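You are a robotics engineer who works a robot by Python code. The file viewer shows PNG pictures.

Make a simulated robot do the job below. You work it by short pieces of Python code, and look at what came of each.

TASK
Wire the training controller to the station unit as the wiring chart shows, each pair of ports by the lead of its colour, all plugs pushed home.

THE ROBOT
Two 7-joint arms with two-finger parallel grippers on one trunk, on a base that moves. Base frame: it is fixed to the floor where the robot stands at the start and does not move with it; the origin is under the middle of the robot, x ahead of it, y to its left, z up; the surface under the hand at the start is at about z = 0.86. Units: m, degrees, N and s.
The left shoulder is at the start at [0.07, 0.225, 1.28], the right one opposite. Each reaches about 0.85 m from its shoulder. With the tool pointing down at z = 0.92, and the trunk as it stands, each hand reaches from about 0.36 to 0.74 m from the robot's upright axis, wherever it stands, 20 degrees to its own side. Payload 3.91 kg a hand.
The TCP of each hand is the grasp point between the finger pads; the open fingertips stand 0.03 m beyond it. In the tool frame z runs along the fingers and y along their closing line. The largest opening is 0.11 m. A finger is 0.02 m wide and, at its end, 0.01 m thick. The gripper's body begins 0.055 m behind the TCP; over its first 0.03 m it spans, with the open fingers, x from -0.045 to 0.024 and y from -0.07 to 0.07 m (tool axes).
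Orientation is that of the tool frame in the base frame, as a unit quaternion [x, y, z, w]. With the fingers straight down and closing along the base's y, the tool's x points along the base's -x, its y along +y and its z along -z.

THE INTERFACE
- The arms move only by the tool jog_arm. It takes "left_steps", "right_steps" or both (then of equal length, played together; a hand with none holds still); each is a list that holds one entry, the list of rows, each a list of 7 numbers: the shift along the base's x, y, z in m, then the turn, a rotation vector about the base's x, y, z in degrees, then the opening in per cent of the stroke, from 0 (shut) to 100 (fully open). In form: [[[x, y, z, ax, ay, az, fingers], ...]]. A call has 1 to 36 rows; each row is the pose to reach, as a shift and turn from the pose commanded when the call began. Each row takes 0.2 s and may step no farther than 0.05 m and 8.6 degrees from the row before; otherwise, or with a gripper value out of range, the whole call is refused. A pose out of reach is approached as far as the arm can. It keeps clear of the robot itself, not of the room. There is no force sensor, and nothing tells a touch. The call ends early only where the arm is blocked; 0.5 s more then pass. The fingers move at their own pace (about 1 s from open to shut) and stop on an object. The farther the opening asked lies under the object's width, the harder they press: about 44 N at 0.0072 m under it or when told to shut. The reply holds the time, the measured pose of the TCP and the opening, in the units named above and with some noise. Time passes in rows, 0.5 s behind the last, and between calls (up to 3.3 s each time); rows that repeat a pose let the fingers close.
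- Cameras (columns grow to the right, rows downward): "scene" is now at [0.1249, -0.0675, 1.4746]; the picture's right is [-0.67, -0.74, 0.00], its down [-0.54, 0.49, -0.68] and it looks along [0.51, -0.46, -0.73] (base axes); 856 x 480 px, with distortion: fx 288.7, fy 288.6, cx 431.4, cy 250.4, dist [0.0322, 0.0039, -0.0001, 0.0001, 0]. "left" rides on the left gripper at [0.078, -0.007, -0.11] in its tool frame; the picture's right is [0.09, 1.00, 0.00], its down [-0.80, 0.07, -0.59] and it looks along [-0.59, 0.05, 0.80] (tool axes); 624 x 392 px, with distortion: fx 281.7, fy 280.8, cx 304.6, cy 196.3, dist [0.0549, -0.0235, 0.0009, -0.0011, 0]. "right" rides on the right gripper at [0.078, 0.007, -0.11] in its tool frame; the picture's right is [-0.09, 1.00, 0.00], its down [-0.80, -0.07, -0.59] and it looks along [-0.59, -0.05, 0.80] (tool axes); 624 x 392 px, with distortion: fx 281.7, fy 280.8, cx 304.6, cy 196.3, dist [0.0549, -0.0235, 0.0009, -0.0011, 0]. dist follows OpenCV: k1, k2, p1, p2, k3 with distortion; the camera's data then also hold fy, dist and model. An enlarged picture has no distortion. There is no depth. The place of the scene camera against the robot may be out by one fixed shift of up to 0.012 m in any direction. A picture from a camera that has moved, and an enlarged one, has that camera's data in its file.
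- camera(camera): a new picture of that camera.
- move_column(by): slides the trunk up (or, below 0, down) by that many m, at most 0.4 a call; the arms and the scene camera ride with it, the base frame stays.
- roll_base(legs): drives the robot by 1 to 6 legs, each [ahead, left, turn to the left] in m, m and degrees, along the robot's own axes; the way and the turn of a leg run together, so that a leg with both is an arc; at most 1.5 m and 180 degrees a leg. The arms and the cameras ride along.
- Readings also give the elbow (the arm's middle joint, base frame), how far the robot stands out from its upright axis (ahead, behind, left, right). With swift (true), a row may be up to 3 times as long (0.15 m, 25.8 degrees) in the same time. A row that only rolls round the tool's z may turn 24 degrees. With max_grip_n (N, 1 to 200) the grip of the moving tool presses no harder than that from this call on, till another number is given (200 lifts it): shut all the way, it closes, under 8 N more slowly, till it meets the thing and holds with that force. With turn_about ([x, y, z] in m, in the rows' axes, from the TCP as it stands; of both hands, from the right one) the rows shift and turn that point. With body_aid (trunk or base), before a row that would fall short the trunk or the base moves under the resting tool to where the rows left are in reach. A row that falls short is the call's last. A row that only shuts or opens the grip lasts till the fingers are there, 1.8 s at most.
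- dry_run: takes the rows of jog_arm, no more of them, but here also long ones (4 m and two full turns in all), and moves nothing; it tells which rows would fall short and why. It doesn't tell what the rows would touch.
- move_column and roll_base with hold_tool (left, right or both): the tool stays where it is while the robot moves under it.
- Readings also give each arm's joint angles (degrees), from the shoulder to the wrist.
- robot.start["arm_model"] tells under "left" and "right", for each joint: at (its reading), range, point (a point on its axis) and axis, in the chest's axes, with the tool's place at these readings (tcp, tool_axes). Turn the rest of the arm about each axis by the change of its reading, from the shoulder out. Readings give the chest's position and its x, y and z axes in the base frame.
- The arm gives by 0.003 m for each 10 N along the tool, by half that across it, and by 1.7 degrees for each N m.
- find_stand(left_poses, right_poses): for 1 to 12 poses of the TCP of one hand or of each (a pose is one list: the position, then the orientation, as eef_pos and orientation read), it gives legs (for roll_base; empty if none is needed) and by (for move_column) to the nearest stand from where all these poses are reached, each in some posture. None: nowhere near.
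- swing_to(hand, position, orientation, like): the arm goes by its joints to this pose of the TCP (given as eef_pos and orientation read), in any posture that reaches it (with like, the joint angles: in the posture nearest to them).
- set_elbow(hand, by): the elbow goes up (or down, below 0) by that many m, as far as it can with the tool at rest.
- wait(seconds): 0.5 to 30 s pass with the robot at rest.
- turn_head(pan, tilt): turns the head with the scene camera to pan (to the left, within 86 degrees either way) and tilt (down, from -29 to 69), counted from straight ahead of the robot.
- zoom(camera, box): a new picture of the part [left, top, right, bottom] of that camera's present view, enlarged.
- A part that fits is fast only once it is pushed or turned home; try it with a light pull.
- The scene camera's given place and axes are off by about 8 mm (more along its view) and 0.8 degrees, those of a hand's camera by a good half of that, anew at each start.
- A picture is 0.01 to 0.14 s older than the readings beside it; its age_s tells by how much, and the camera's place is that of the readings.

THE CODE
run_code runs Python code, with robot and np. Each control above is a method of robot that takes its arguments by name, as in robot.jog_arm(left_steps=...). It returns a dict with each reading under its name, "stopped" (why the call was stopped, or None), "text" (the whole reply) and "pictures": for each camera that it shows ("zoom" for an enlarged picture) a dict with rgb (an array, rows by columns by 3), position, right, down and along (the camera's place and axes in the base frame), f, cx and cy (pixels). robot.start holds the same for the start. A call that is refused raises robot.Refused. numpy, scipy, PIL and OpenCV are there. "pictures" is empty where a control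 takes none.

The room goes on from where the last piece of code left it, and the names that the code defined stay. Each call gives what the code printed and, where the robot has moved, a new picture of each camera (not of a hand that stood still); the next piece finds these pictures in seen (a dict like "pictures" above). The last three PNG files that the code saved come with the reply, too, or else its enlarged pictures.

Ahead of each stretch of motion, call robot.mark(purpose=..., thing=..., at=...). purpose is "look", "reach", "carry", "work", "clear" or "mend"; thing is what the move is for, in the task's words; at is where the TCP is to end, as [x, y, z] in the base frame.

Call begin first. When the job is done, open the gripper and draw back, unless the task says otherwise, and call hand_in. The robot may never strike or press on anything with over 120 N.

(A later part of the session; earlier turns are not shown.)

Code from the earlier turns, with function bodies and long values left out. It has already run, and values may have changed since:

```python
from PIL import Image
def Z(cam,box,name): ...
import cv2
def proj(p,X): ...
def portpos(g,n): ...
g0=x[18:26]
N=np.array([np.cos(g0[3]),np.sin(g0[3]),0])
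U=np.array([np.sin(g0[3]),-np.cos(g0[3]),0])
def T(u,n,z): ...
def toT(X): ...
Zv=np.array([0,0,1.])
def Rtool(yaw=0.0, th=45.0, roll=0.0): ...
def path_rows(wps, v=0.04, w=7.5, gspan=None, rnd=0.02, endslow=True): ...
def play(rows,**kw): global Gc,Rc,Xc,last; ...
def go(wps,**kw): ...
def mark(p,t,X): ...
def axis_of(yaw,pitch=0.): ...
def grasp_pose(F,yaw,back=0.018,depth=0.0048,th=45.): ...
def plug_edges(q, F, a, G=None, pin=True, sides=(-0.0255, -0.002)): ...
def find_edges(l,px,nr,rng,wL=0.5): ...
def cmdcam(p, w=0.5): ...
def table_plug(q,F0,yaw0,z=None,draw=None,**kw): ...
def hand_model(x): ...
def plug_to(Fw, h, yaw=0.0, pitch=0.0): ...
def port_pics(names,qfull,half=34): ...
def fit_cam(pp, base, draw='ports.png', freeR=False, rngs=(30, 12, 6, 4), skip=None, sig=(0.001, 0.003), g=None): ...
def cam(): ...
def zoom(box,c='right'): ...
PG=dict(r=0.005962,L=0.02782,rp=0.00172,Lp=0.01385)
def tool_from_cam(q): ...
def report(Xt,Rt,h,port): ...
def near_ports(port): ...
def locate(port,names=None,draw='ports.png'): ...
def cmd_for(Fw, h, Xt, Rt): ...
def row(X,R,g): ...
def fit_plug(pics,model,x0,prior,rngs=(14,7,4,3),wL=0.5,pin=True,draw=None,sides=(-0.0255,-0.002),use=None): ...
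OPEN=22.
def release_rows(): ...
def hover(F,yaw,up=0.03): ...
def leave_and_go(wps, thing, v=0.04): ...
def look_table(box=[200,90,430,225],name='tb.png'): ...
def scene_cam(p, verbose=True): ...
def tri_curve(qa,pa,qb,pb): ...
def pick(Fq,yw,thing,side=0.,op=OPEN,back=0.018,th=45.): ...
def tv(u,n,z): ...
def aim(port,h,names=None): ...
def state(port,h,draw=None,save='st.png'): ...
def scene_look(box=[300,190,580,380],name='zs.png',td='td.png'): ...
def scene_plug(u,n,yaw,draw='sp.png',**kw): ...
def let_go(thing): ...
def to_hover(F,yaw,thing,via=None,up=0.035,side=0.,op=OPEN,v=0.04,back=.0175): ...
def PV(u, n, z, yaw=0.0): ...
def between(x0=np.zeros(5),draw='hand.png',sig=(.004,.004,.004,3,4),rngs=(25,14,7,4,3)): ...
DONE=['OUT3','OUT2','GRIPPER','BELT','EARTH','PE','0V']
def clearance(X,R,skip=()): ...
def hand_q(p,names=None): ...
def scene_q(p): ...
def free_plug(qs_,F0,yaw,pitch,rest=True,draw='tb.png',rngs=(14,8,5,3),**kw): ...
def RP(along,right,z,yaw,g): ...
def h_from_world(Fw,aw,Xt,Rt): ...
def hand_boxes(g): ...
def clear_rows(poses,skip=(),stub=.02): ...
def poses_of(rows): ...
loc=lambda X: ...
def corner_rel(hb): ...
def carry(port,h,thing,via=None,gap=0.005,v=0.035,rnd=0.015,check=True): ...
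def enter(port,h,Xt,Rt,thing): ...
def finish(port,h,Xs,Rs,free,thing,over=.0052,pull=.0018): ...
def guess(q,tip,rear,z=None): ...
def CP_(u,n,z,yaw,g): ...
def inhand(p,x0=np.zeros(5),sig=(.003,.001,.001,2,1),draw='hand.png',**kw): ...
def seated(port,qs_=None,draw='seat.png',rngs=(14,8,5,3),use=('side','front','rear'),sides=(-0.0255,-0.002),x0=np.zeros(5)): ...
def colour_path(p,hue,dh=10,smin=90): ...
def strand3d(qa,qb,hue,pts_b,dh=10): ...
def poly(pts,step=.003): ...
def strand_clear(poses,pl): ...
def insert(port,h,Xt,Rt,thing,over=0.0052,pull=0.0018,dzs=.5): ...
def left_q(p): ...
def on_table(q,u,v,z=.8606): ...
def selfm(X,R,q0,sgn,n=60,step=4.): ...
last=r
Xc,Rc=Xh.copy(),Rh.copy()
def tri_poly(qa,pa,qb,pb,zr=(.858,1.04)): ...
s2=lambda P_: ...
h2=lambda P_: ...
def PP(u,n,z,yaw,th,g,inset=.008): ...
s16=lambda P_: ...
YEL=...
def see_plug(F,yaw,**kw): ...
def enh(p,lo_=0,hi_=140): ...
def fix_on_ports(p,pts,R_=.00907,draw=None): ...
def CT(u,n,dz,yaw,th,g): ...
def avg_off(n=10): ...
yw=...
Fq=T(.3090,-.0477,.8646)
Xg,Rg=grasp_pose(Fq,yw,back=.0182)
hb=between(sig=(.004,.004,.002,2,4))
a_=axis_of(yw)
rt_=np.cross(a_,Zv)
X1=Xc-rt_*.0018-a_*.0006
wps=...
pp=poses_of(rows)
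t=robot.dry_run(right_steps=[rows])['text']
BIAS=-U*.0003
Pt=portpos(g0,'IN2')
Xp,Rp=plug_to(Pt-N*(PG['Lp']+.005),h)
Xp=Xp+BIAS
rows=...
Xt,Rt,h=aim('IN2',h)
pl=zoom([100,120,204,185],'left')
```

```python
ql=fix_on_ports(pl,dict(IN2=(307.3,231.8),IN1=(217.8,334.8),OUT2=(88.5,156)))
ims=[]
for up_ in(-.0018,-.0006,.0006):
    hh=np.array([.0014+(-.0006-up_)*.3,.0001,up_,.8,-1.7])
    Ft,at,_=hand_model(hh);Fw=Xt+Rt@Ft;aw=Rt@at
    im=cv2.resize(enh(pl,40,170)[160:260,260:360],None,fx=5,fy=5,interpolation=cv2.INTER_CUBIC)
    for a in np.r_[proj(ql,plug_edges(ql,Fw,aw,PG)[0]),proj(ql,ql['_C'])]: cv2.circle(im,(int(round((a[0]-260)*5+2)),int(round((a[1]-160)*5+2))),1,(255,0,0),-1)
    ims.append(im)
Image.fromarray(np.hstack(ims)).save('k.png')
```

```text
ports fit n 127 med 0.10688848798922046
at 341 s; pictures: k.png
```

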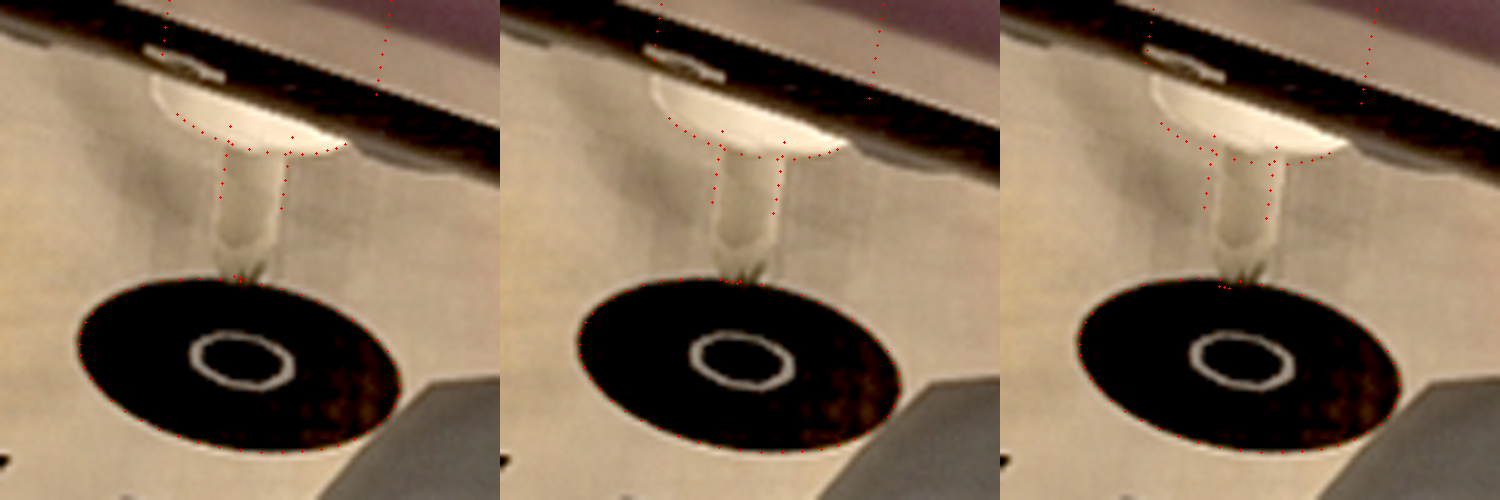

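```python
h=np.array([.0015,.0001,-.0009,.8,-1.7]);report(Xt,Rt,h,'IN2')
ok=insert('IN2',h,Xt,Rt,'white lead');print(ok,DONE)
qs=scene_look([335,190,555,350])
```

```text
tip-port (u,n,z) [ 0.9  -6.55  0.57] face-port [  0.85 -20.4    0.63] yaw -0.22 pitch -0.22
t 342.9 rows 8 TCP(u,n,z) [-0.115  -0.0341  0.9888] off mm [ 0.7 -6.6  2.8] deg 0.65 w 0.01 q [62.2, 62.6, -72.7, 99.0, -47.2, -44.5, -57.7]  
ports: 0V 37 0.08; 24V 36 0.25; IN2 33 0.27; IN1 46 0.26; OUT2 37 0.21; OUT1 35 0.33; PE 36 0.06; IN3 0 -1.00; OUT3 35 0.07; dx [-0.2336  2.9457 -1.4338] [-0.2543  0.1519 -0.0668] R 9.08460727036861
in hand: fwd 1.37 right 0.11 up -0.92 mm pitch 0.83 yaw -2.54 med 0.49 inl 66/81 sd [0.0552 0.035  0.0972 0.2951 0.5102]
tip-port (u,n,z) [ 0.13 13.69  0.07] face-port [-0.1  -0.16  0.1 ] yaw -0.98 pitch -0.10
true-cmd [ 1.0359 -6.5294  2.0225]
PUSH gap 0.16 mm, deflection 5.17 mm
t 343.5 rows 2 TCP(u,n,z) [-0.1151 -0.0342  0.9886] off mm [0.6 0.3 1.7] deg 0.25 w 0.01 q [61.9, 63.2, -72.6, 100.2, -46.9, -45.2, -57.2]  
ports: 0V 37 0.08; 24V 35 0.23; IN2 33 0.25; IN1 47 0.28; OUT2 37 0.21; OUT1 34 0.30; PE 36 0.06; IN3 0 -1.00; OUT3 27 0.06; dx [-0.1747 -0.6942 -0.5353] [-0.171   0.1176  0.0126] R 9.088062010822304
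in hand: fwd 1.38 right 0.11 up -0.92 mm pitch 0.81 yaw -2.58 med 0.48 inl 65/81 sd [0.0556 0.0347 0.0972 0.2953 0.5122]
tip-port (u,n,z) [ 0.17 13.69  0.11] face-port [-0.11 -0.15  0.07] yaw -1.18 pitch 0.18
true-cmd [0.9621 0.332  0.9258]
PULL gap 0.15 mm, deflection 1.69 mm
True ['OUT3', 'OUT2', 'GRIPPER', 'BELT', 'EARTH', 'PE', '0V', '24V', 'SUP+', 'OUT1', 'LAMP', 'SUP-', 'IN3', 'NEAR', 'STOP', 'FAR', 'IN2']
at 344 s; pictures: scene, right, st1.png, zs.png, td.png
```

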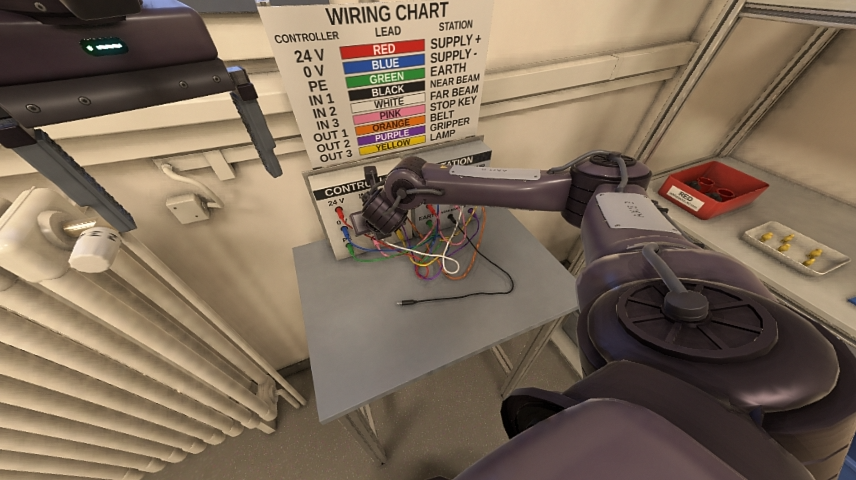

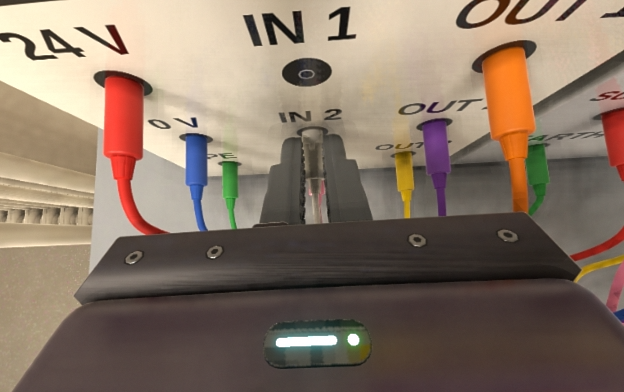

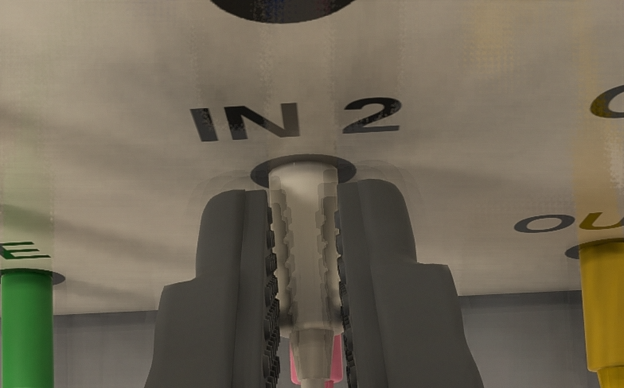

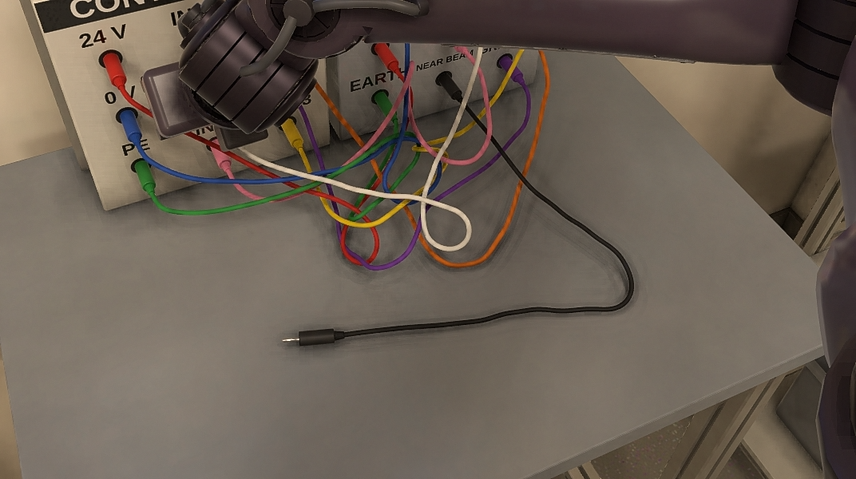

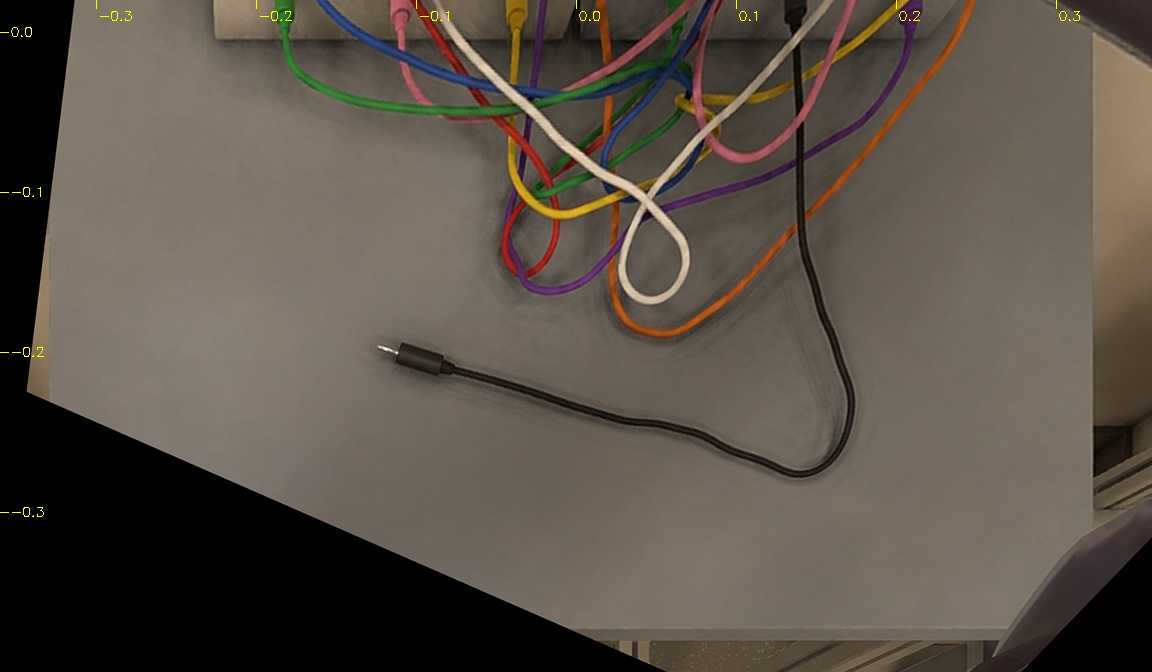

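```python
SA=scene_cam(zoom([390,225,490,295],'scene'),False);Image.fromarray(SA['rgb']).save('sa.png')
pL=zoom([0,0,200,125],'left');LA=dict(pL)
for k in('position','right','down','along'): LA[k]=ql[k]
Image.fromarray(cv2.resize(pL['rgb'],None,fx=2,fy=2,interpolation=cv2.INTER_CUBIC)).save('l.png')
FA,yA=scene_plug(-.111,-.2,74)
```

```text
scene plug [-0.1111 -0.2005  0.865 ] 72.2 0.28371660189358944 65 66
at 344 s; pictures: sa.png, l.png
```

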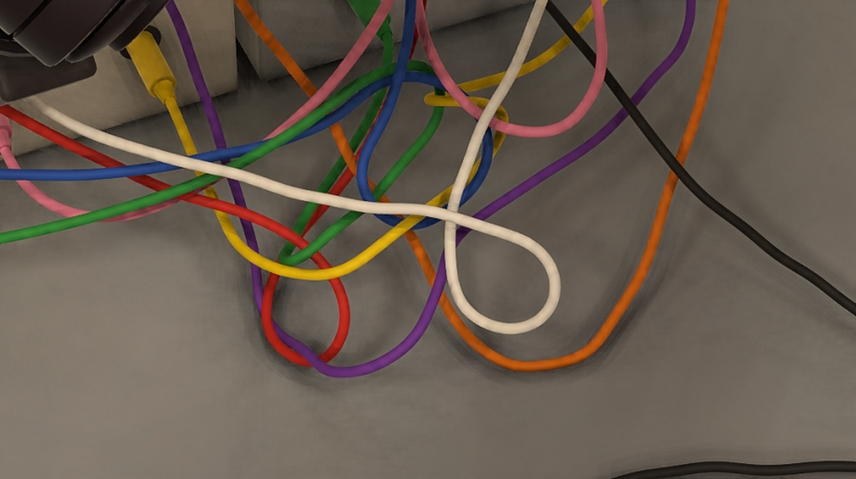

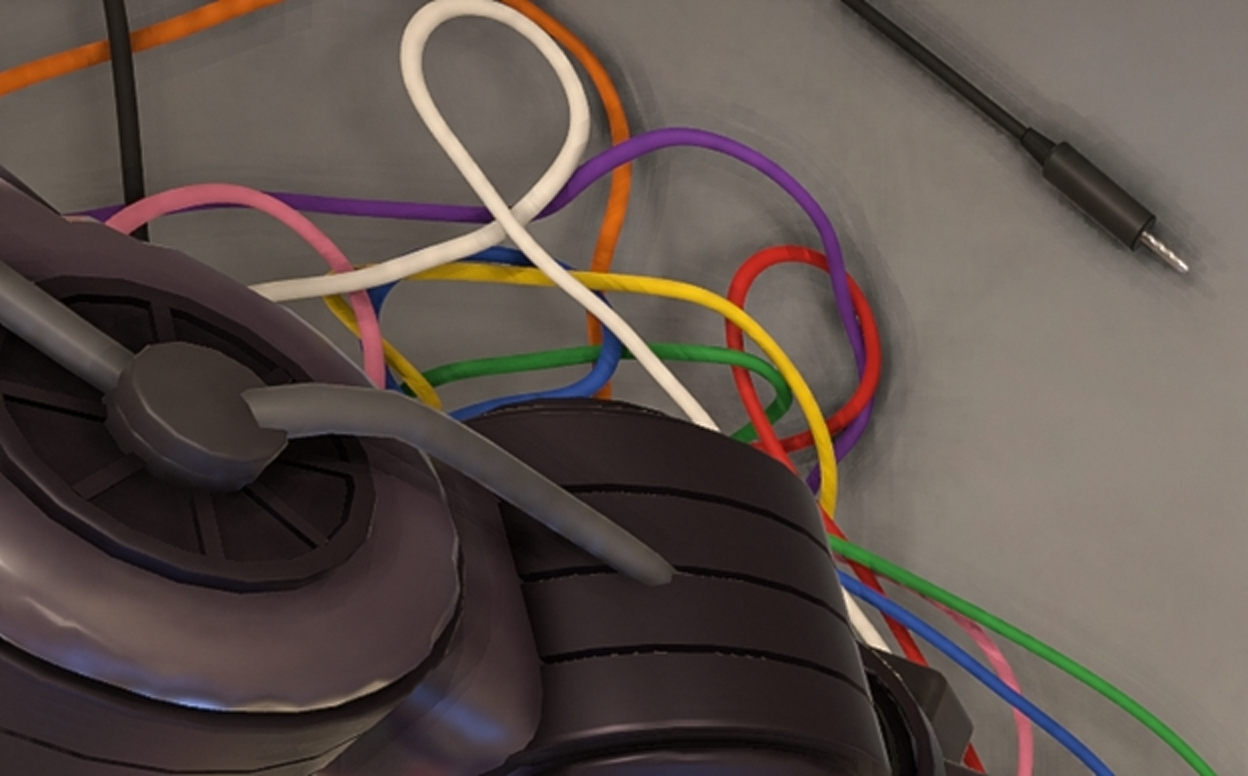

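```python
pL=zoom([100,120,204,185],'left');ql=fix_on_ports(pL,dict(IN1=(217.8,334.8),OUT2=(88.5,156))) if False else ql
wS=[(40,105),(110,141),(200,166),(290,191),(380,208),(450,218),(520,238),(552,270),(552,300),(530,324),(495,326),(465,305),(451,260),(453,210),(470,160),(500,100),(540,10)]
W_=tri_poly(SA,wS[:9],LA,h2([(700,415),(640,350),(570,283),(510,220),(450,140),(412,70)]))
W2_=tri_poly(SA,wS[7:],LA,h2([(430,18),(480,6),(545,45),(578,110),(555,178),(450,250),(350,283),(270,292)]))
WHI=poly([(-.115,-.037,.963),(-.11,-.07,.962),*W_,*W2_,(.105,-.07,1.015),(.115,-.037,1.023)])
P2_=tri_poly(SA,[(255,290),(275,330),(310,358),(345,372),(390,360),(425,320),(445,260),(480,215)],LA,h2([(850,330),(820,220),(760,160),(680,136),(600,165)]))
PU2=poly(P2_)
for yt in(45,50,55,62,72):
    Xg,Rg=grasp_pose(FA-axis_of(yA)*.0175,yt,back=0);pp=[(Xg+Zv*z_,Rg,22) for z_ in(0,.01,.02,.03,.05)]
    print(yt,'W',strand_clear(pp,WHI),'P',strand_clear(pp,PU2),'Y',strand_clear(pp,YEL))
```

```text
[-0.035 -0.135  0.944] err 0.0 px  z range 0.941-0.946
   [-0.018 -0.143  0.938] err 0.1 px  z range 0.936-0.941
   [ 0.003 -0.15   0.931] err 0.1 px  z range 0.929-0.933
   [ 0.017 -0.159  0.93 ] err 0.0 px  z range 0.928-0.932
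   [ 0.065 -0.15   0.872] err 0.1 px  z range 0.869-0.941
   [ 0.032 -0.188  0.941] err 0.8 px  z range 0.929-0.954
   [ 0.04  -0.194  0.92 ] err 0.1 px  z range 0.919-1.021
   [-0.021 -0.229  1.006] err 0.1 px  z range 0.914-1.007
   [ 0.021 -0.196  0.909] err 0.0 px  z range 0.907-0.965
   [ 0.008 -0.188  0.918] err 0.0 px  z range 0.883-0.921
   [ 0.01  -0.171  0.924] err 0.1 px  z range 0.923-0.925
   [ 0.024 -0.15   0.941] err 0.1 px  z range 0.940-0.942
   [ 0.042 -0.136  0.95 ] err 0.1 px  z range 0.949-0.951
   [ 0.051 -0.132  0.963] err 0.1 px  z range 0.962-0.964
   [-0.058 -0.162  0.916] err 0.0 px  z range 0.913-0.919
   [-0.041 -0.18   0.899] err 0.0 px  z range 0.895-0.978
   [-0.027 -0.19   0.904] err 0.1 px  z range 0.903-0.905
   [-0.013 -0.191  0.914] err 0.1 px  z range 0.913-0.915
   [ 0.002 -0.178  0.921] err 0.0 px  z range 0.920-0.922
45 W -25.8 mm (body row 4 at 474 mm) P 11.5 mm (body row 0 at 72 mm) Y 35.4 mm (body row 0 at 342 mm)
50 W -28.3 mm (body row 4 at 474 mm) P 5.8 mm (body row 0 at 75 mm) Y 29.4 mm (body row 0 at 342 mm)
55 W -30.5 mm (body row 4 at 474 mm) P -0.2 mm (body row 0 at 78 mm) Y 23.9 mm (body row 0 at 345 mm)
62 W -35.4 mm (body row 2 at 537 mm) P -6.5 mm (body row 0 at 81 mm) Y 16.7 mm (body row 0 at 348 mm)
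72 W -36.1 mm (body row 3 at 525 mm) P -16.6 mm (body row 0 at 84 mm) Y 6.2 mm (body row 0 at 354 mm)
at 344 s; pictures: 1325_zoom.png
```

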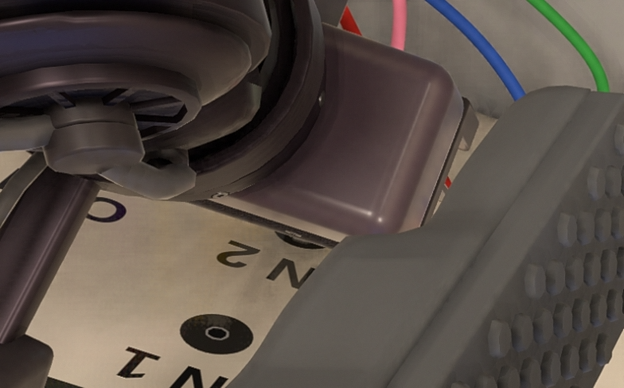

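```python
WHI=poly([(-.115,-.037,.963),(-.11,-.07,.962),(-.075,-.11,.953),*W_[:4],(.034,-.172,.928),(.043,-.187,.922),(.04,-.197,.917),(.021,-.199,.91),(.008,-.188,.916),*W2_[4:],(.105,-.07,1.015),(.115,-.037,1.023)])
for yt in(45,50,55,62,72):
    Xg,Rg=grasp_pose(FA-axis_of(yA)*.0175,yt,back=0);pp=[(Xg+Zv*z_,Rg,22) for z_ in(0,.01,.02,.03,.05)]
    print(yt,'W',strand_clear(pp,WHI),'P',strand_clear(pp,PU2))
yt=55;Xg,Rg=grasp_pose(FA-axis_of(yA)*.0175,yt,back=0)
wps=[(Xc-N*.028+Zv*.028,Rc,OPEN),(T(-.115,-.115,1.025),Rtool(6),OPEN),(T(-.105,-.19,.995),Rtool(28),OPEN),(Xg+Zv*.055,Rtool(50),24),(Xg+Zv*.028,Rg,24)]
rows=path_rows(wps,v=.03,w=7.,rnd=.01);pp=poses_of(rows);print(len(rows),[(k,strand_clear(pp[3:],globals()[k])) for k in('WHI','PU2','YEL','BLUE','GRN')]);print(robot.dry_run(right_steps=[rows])['text'][:300])
```

```text
45 W 13.5 mm (body row 0 at 282 mm) P 11.5 mm (body row 0 at 72 mm)
50 W 7.5 mm (body row 0 at 270 mm) P 5.8 mm (body row 0 at 75 mm)
55 W -0.2 mm (body row 0 at 267 mm) P -0.2 mm (body row 0 at 78 mm)
62 W -10.0 mm (body row 0 at 276 mm) P -6.5 mm (body row 0 at 81 mm)
72 W -15.5 mm (body row 0 at 294 mm) P -16.6 mm (body row 0 at 84 mm)
15 [('WHI', '9.5 mm (body row 11 at 276 mm)'), ('PU2', '18.0 mm (body row 11 at 84 mm)'), ('YEL', '34.8 mm (body row 11 at 330 mm)'), ('BLUE', '32.7 mm (body row 11 at 327 mm)'), ('GRN', '44.6 mm (R0 row 2 at 162 mm)')]
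every row is in reach
at 344 s; pictures: scene
```

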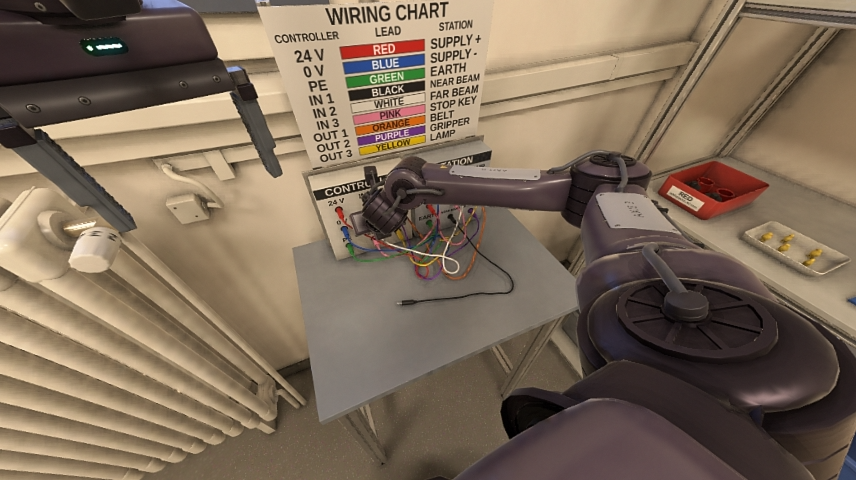

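```python
let_go('white lead')
wps[0]=(Xc-N*.028+Zv*.028,Rc,OPEN)
rows=path_rows(wps,v=.03,w=7.,rnd=.01)
mark('reach','black lead, loose plug',Xg)
play(rows);Fq,yw=see_plug(FA,yA);qs=scene_look([335,170,520,300],td=None)
```

```text
t 344.3 rows 1 TCP(u,n,z) [-0.1147 -0.0356  0.9871] off mm [ 1.  -2.1  0.2] deg 0.4 w 0.0238 q [61.7, 63.6, -72.7, 100.4, -45.9, -44.8, -57.5]  
t 347.9 rows 15 TCP(u,n,z) [-0.0815 -0.2159  0.9166] off mm [ 0.7 -1.5  0. ] deg 0.36 w 0.026 q [41.8, 93.2, -83.5, 118.8, -8.1, -0.8, -112.6]  
plug [-0.1125 -0.1986  0.8606] 72.54 med 0.18 inl 72/81
at 348 s; pictures: scene, right, tb.png, zs.png
```

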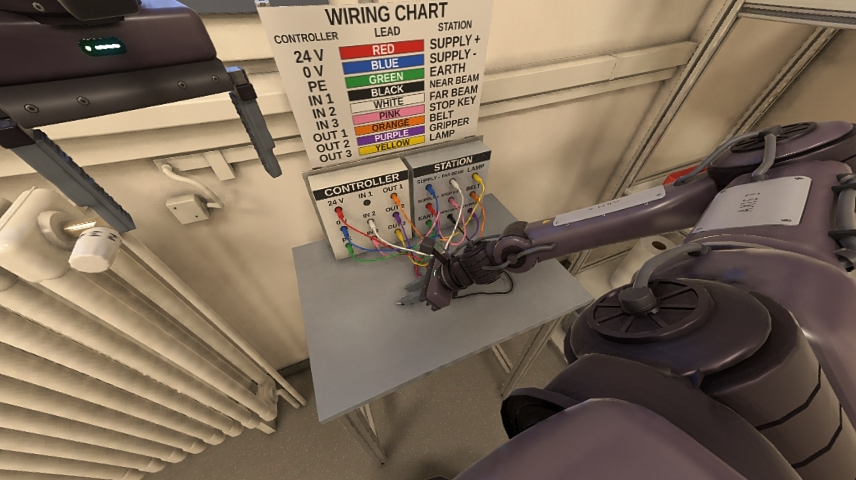

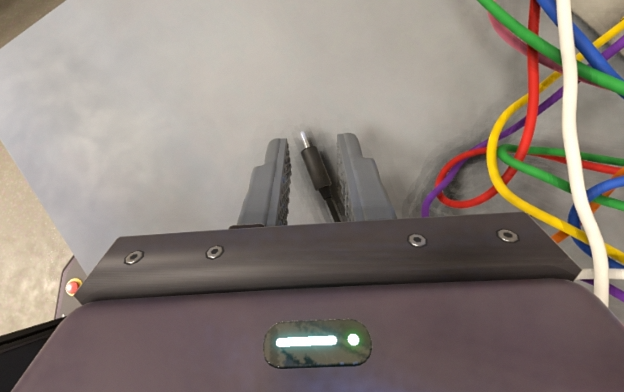

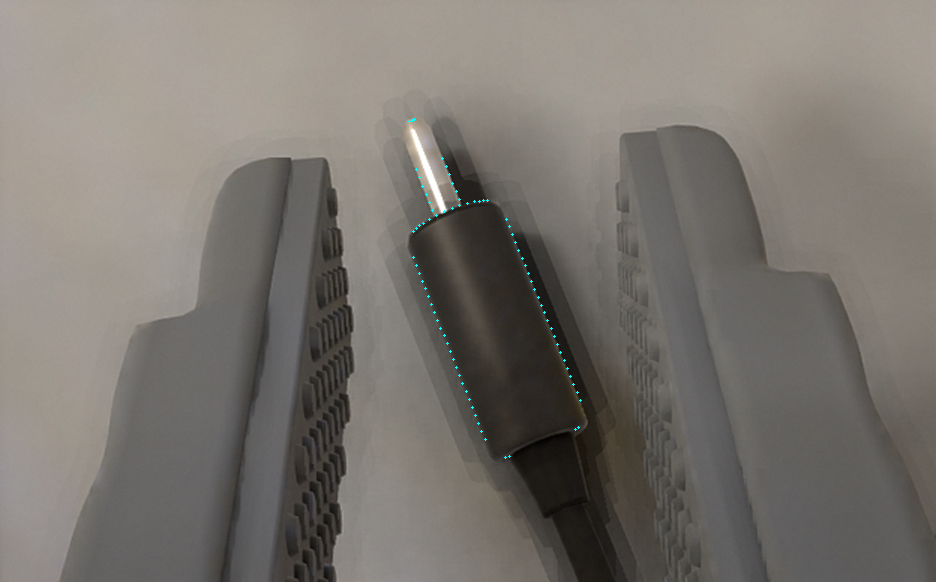

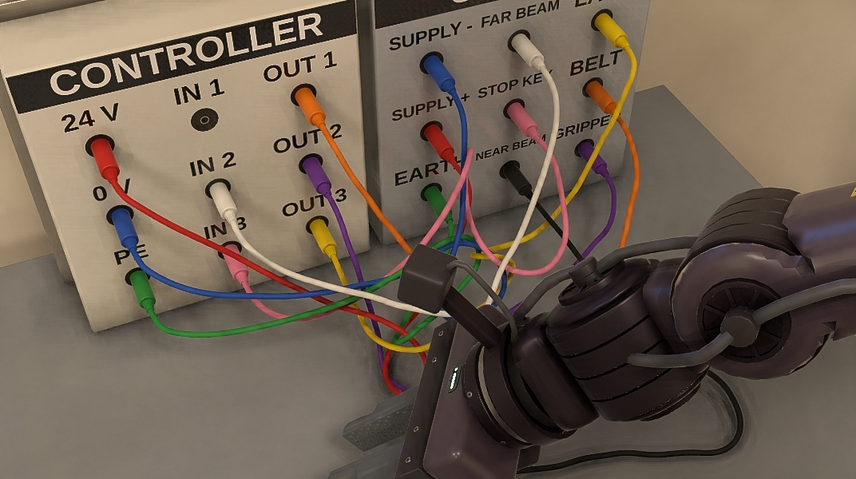

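```python
print(Fq,yw,FA,yA,yt)
print(DONE)
p=robot.camera(camera='right')
from PIL import Image
Image.fromarray(p['pictures']['right']['rgb']).resize((1248,784),Image.LANCZOS).save('cur.png')
```

```text
[ 0.526  -0.3648  0.8606] 72.53736252865585 [ 0.5238 -0.3655  0.865 ] 72.15174263997606 55
['OUT3', 'OUT2', 'GRIPPER', 'BELT', 'EARTH', 'PE', '0V', '24V', 'SUP+', 'OUT1', 'LAMP', 'SUP-', 'IN3', 'NEAR', 'STOP', 'FAR', 'IN2']
at 348 s; pictures: cur.png
```

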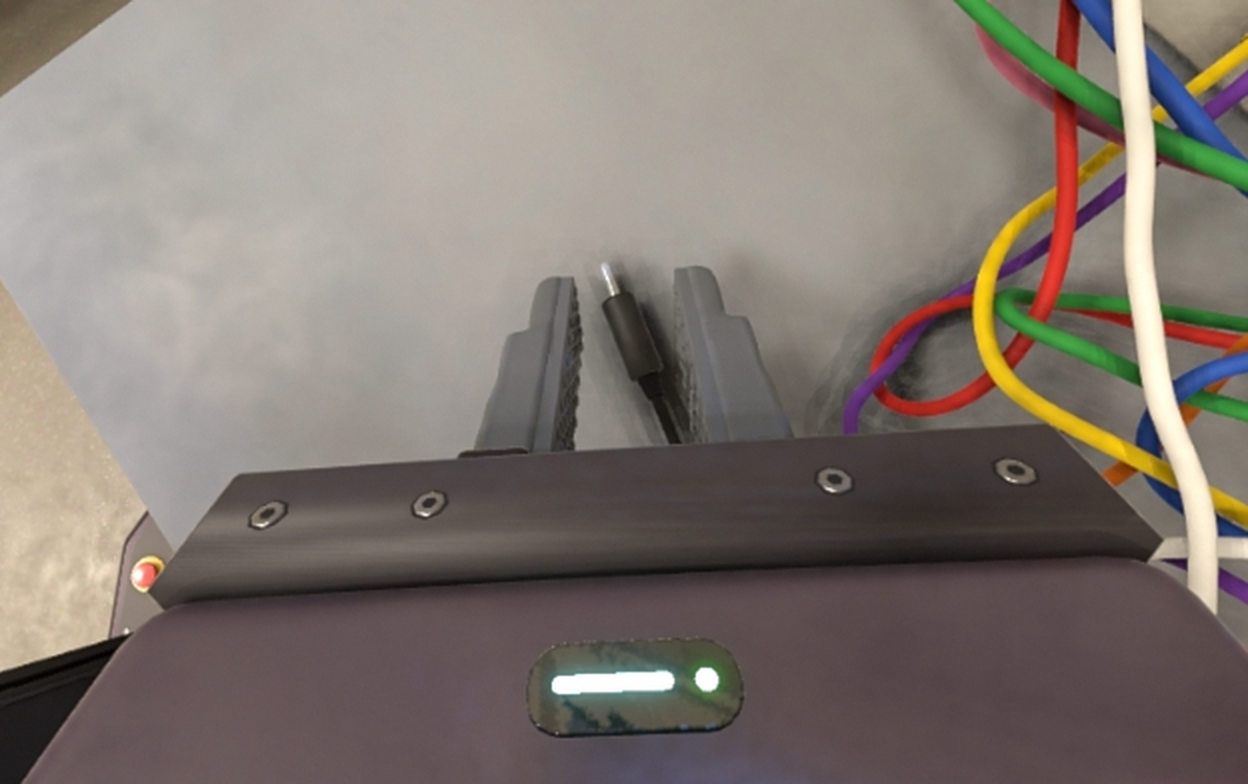

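```python
F=T(-0.112,-0.199,0.8646)
Xg,Rg=grasp_pose(F-axis_of(yw)*.0175,55,back=0)
print('now',toT(Xc),'goal',toT(Xg))
mark('reach','black lead, second plug',Xg)
r=go([(Xg+Zv*.014,Rg,24),(Xg,Rg,24)],v=.016,rnd=.003)
xx=between(np.array([0,0,0,0,17.]),sig=(.004,.004,.001,3,8))
```

```text
now [-0.0822 -0.2144  0.9166] goal [-0.0831 -0.2128  0.8882]
t 349.2 rows 4 TCP(u,n,z) [-0.0836 -0.2148  0.8882] off mm [-0.5 -2.   0. ] deg 0.43 w 0.0269 q [39.7, 89.3, -84.9, 114.7, -5.0, -0.7, -114.5]  
between: fwd 1.19 right -1.79 up -5.21 mm pitch -5.88 yaw 16.29 med 0.32 inl 68/81
at 349 s; pictures: scene, right, hand.png
```

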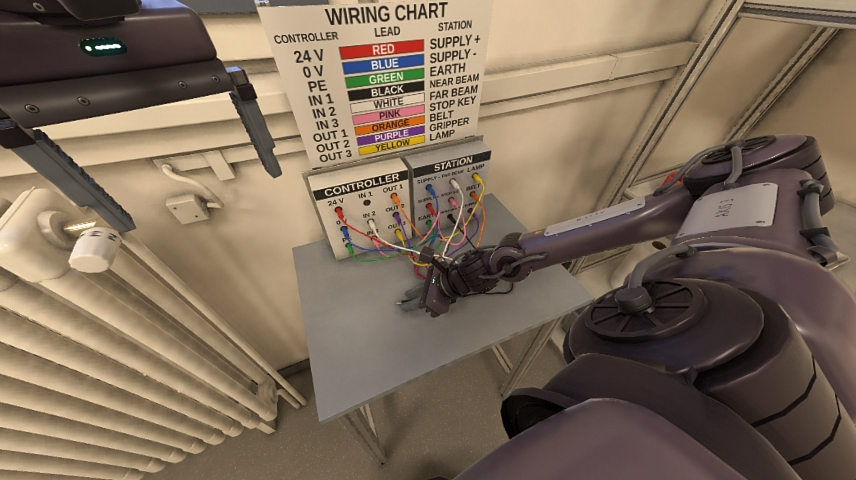

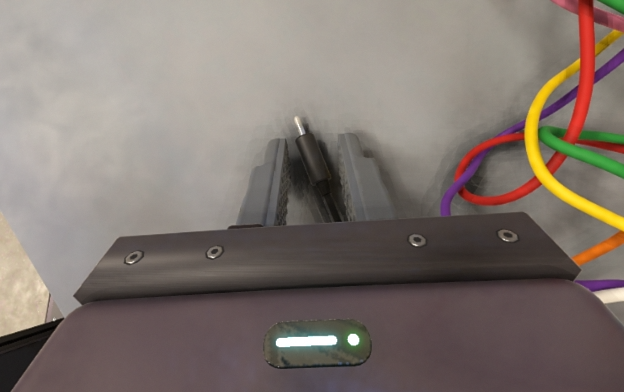

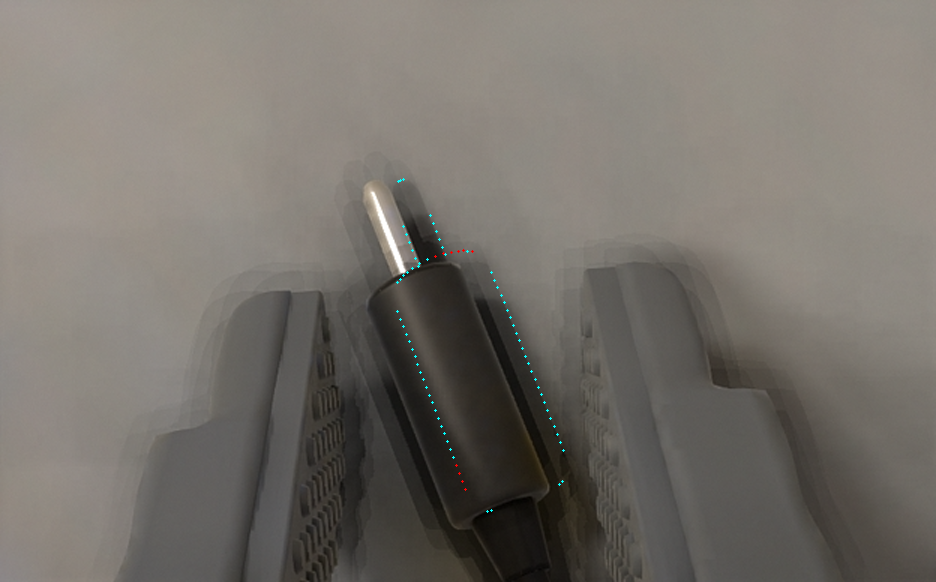

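```python
xx=between(np.array([0.0,-.005,-0.001,0,18.]),sig=(.004,.004,.001,2,8),rngs=(10,6,4,3))
print(h)
```

```text
between: fwd -1.45 right -4.68 up -0.47 mm pitch 0.21 yaw 17.17 med 0.12 inl 81/81
[ 0.0015  0.0001 -0.0009  0.8    -1.7   ]
at 349 s; pictures: hand.png
```

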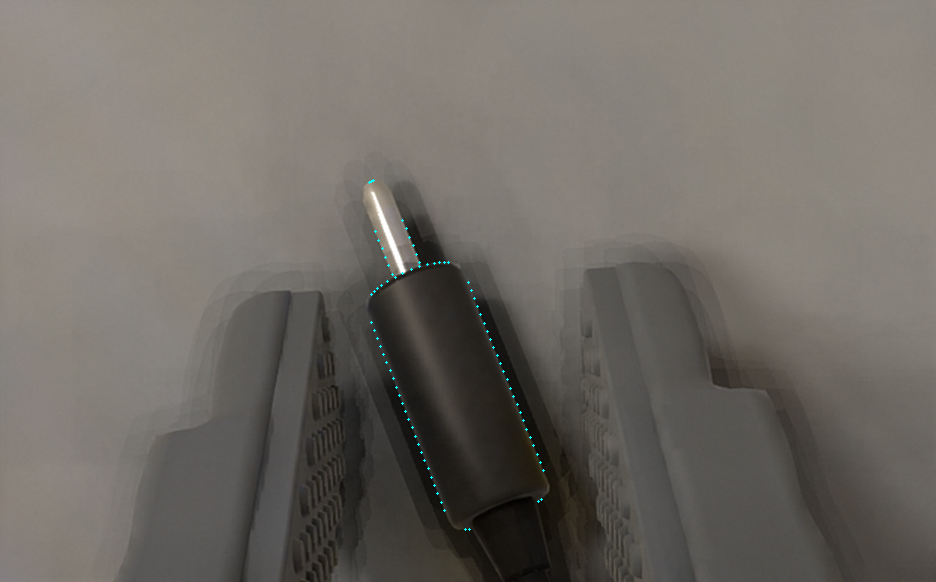

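```python
play([row(Xc,Rc,0)])
h=inhand(zoom([230,80,400,196]),np.array([0.001,0,-.0007,0,0]),sig=(.003,.001,.001,2,3),rngs=(20,10,5,3))
corner_rel(h)
```

```text
t 349.9 rows 1 TCP(u,n,z) [-0.0837 -0.2144  0.8885] off mm [-0.6 -1.6  0.3] deg 0.43 w 0.01 q [39.9, 89.3, -84.7, 114.7, -5.9, -1.0, -114.3]  
in hand: fwd 2.68 right 0.17 up -6.28 mm pitch 0.08 yaw -1.95 med 0.37 inl 81/81 sd [0.1246 0.0209 0.3323 0.8147 0.3063]
low corner along -20.7 up 1.4
front corner along -7.1 up 14.9
at 350 s; pictures: scene, right, hand.png
```

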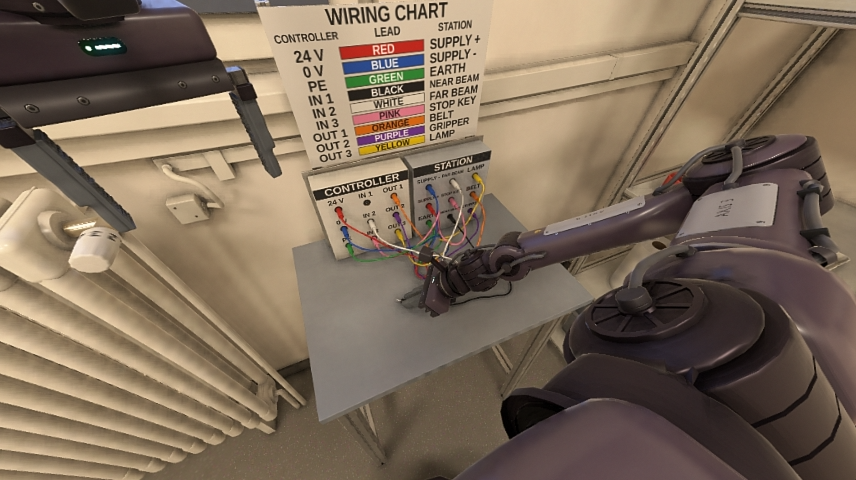

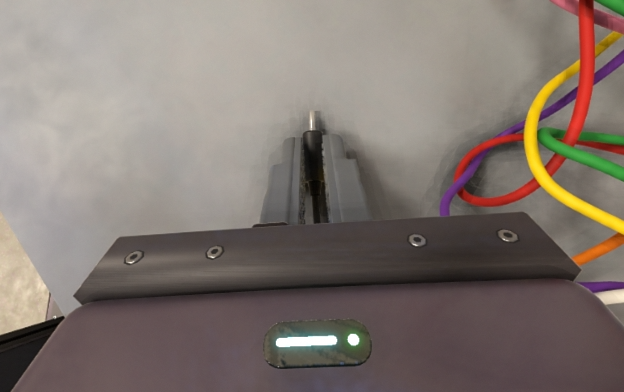

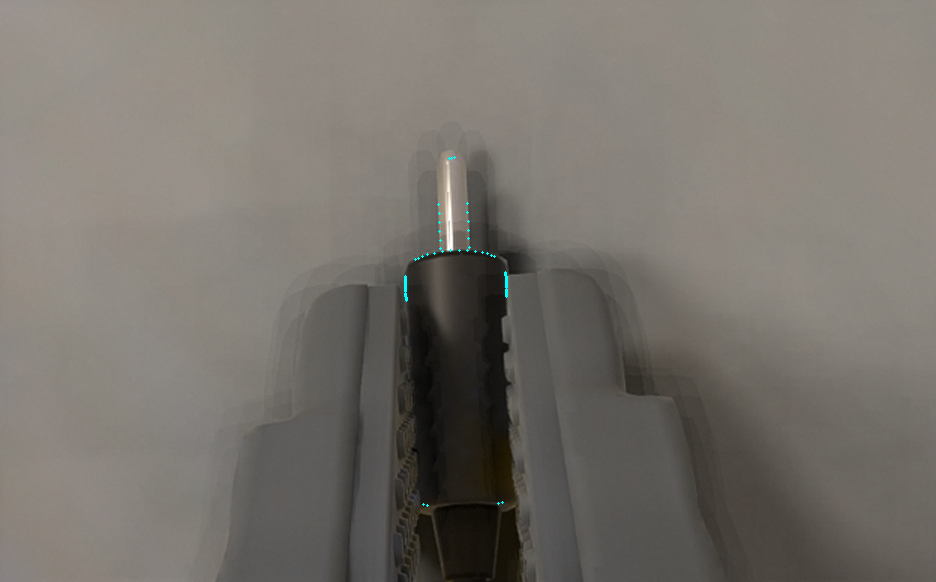

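```python
for k in range(2):
    p=zoom([230,80,400,196])
    h1=inhand(p,np.array([0.0005,0,-.0006,0,-1.5]),sig=(.003,.001,.0005,2,3),rngs=(8,5,3,3))
    h2=inhand(p,np.array([0.0005,0,-.0006,0,-1.5]),sig=(.003,.001,.00005,2,3),rngs=(8,5,3,3))
Z('scene',[330,170,560,330],'s.png')
```

```text
in hand: fwd 1.40 right 0.36 up -2.21 mm pitch 3.34 yaw -0.94 med 0.40 inl 62/81 sd [0.1426 0.0229 0.3393 0.5146 0.3137]
in hand: fwd 0.65 right 0.07 up -0.61 mm pitch 2.21 yaw -3.44 med 0.32 inl 78/81 sd [0.0614 0.0214 0.0498 0.671  0.3114]
in hand: fwd 1.44 right 0.36 up -2.30 mm pitch 3.40 yaw -0.90 med 0.41 inl 63/81 sd [0.1337 0.0226 0.3223 0.4958 0.3121]
in hand: fwd 0.65 right 0.06 up -0.61 mm pitch 2.24 yaw -3.46 med 0.29 inl 79/81 sd [0.0581 0.0209 0.0497 0.637  0.3095]
at 350 s; pictures: hand.png, s.png
```

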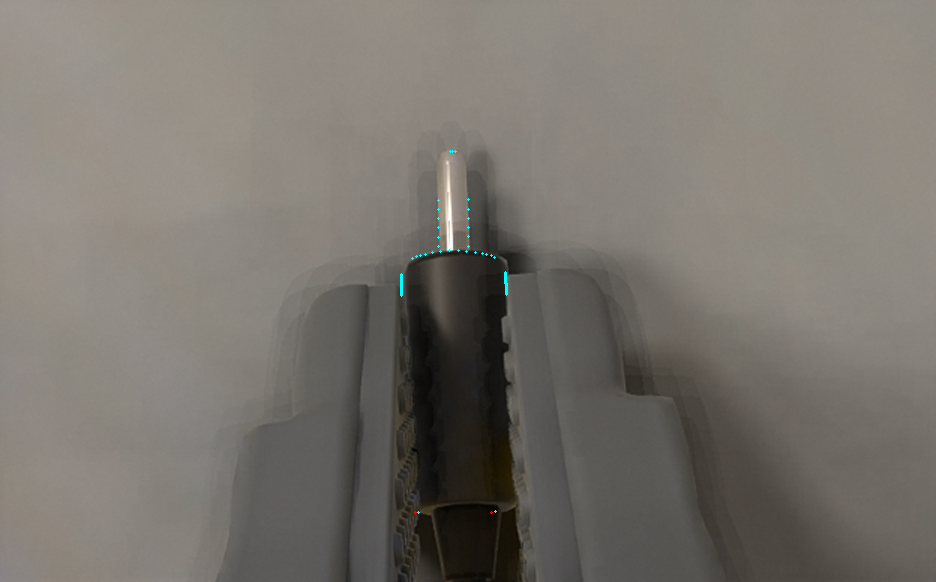

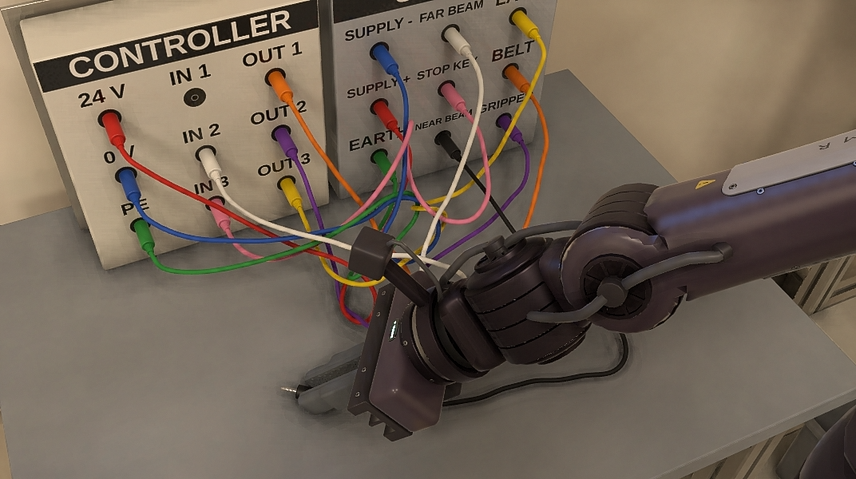

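```python
h=np.array([0.001,0.0002,-.0013,1.5,-1.7])
Fh=Xc+Rc@hand_model(h)[0];print(toT(Fh))
BIAS=-U*.0003
via=[PV(-0.114,-0.203,0.90,50),PV(-0.118,-0.195,0.97,28),PV(-0.118,-0.155,1.028,10),PV(-0.115,-0.085,1.032,3)]
Pt=portpos(g0,'IN1');Xp,Rp=plug_to(Pt-N*(PG['Lp']+.005),h)
wps=[(X,R,0) for X,R in via]+[(Xp-N*.022,Rp,0),(Xp-N*.006,Rp,0)]
rows=path_rows(wps,v=.035,rnd=.015)+[row(Xp-N*.0025,Rp,0),row(Xp,Rp,0),row(Xp+N*.025,Rp,0)]
print(len(rows))
ps=poses_of(rows)
clear_rows(ps[1:-1])
for nm in ['RED','BLUE','GRN','YEL','ORA','WHI','PU2']: print(nm,strand_clear(ps,globals()[nm]))
d=robot.dry_run(right_steps=[rows]);print(d['text'])
```

```text
[-0.1108 -0.1932  0.8633]
17
clear: panel 23 (R0,row 14), OUT1-stub 44 (R1,row 14), 24V-stub 46 (L1,row 14), OUT1 46 (R0,row 14), 24V 47 (L0,row 14)
RED 32.6 mm (L0 row 12 at 51 mm)
BLUE 35.0 mm (body row 0 at 327 mm)
GRN 69.6 mm (body row 16 at 225 mm)
YEL 31.3 mm (body row 0 at 342 mm)
ORA 44.4 mm (R1 row 16 at 0 mm)
WHI 4.3 mm (body row 0 at 270 mm)
PU2 9.2 mm (body row 0 at 78 mm)
every row is in reach
at 350 s; pictures: scene
```

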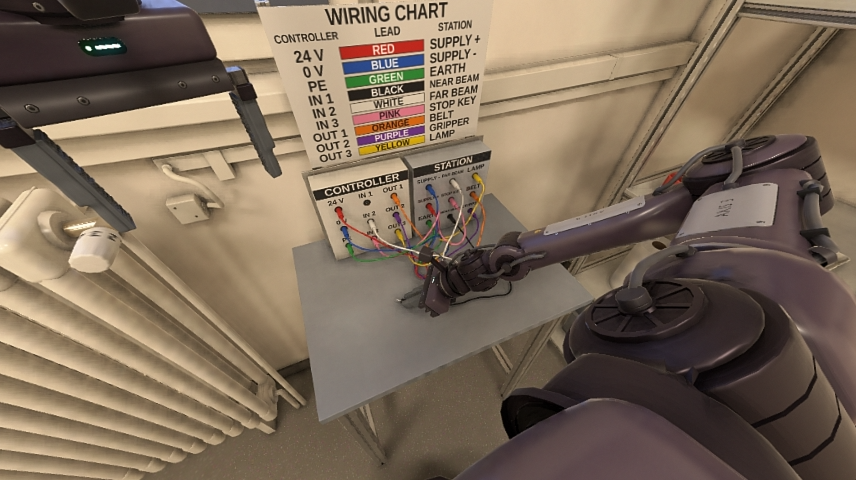

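```python
Xt,Rt,h2=carry('IN1',h,'black lead to IN 1',via,v=.035)
pl=zoom([100,120,204,185],'left');Image.fromarray(pl['rgb']).save('l.png')
Z('scene',[310,160,560,330],'s.png')
```

```text
clear: panel 23 (R0,row 14), OUT1-stub 44 (R1,row 14), 24V-stub 46 (L1,row 14), 24V 46 (L0,row 14), OUT1 47 (R0,row 14)
t 353.6 rows 16 TCP(u,n,z) [-0.1141 -0.0526  1.0505] off mm [ 0.6 -0.6  1.7] deg 0.35 w 0.0099 q [66.7, 65.0, -66.6, 106.2, -63.7, -43.1, -47.5]  
ports: 24V 37 0.20; IN1 48 0.17; OUT1 37 0.20; 0V 36 0.04; IN2 7 0.94; OUT2 36 0.13; dx [-0.1876  0.1809 -1.611 ] [-0.0418  0.0708 -0.103 ] R 9.074950299908668
in hand: fwd 0.89 right 0.09 up -1.35 mm pitch 2.57 yaw -1.07 med 0.68 inl 81/81 sd [0.0614 0.0274 0.1157 0.4574 0.3846]
tip-port (u,n,z) [ 0.27 -5.77  1.19] face-port [  0.47 -19.61   0.95] yaw 0.86 pitch 1.01
true-cmd [ 0.9556 -0.6175  1.0314] [-0.0939  0.0905  0.2229]
at 354 s; pictures: scene, right, hand.png, l.png, s.png
```

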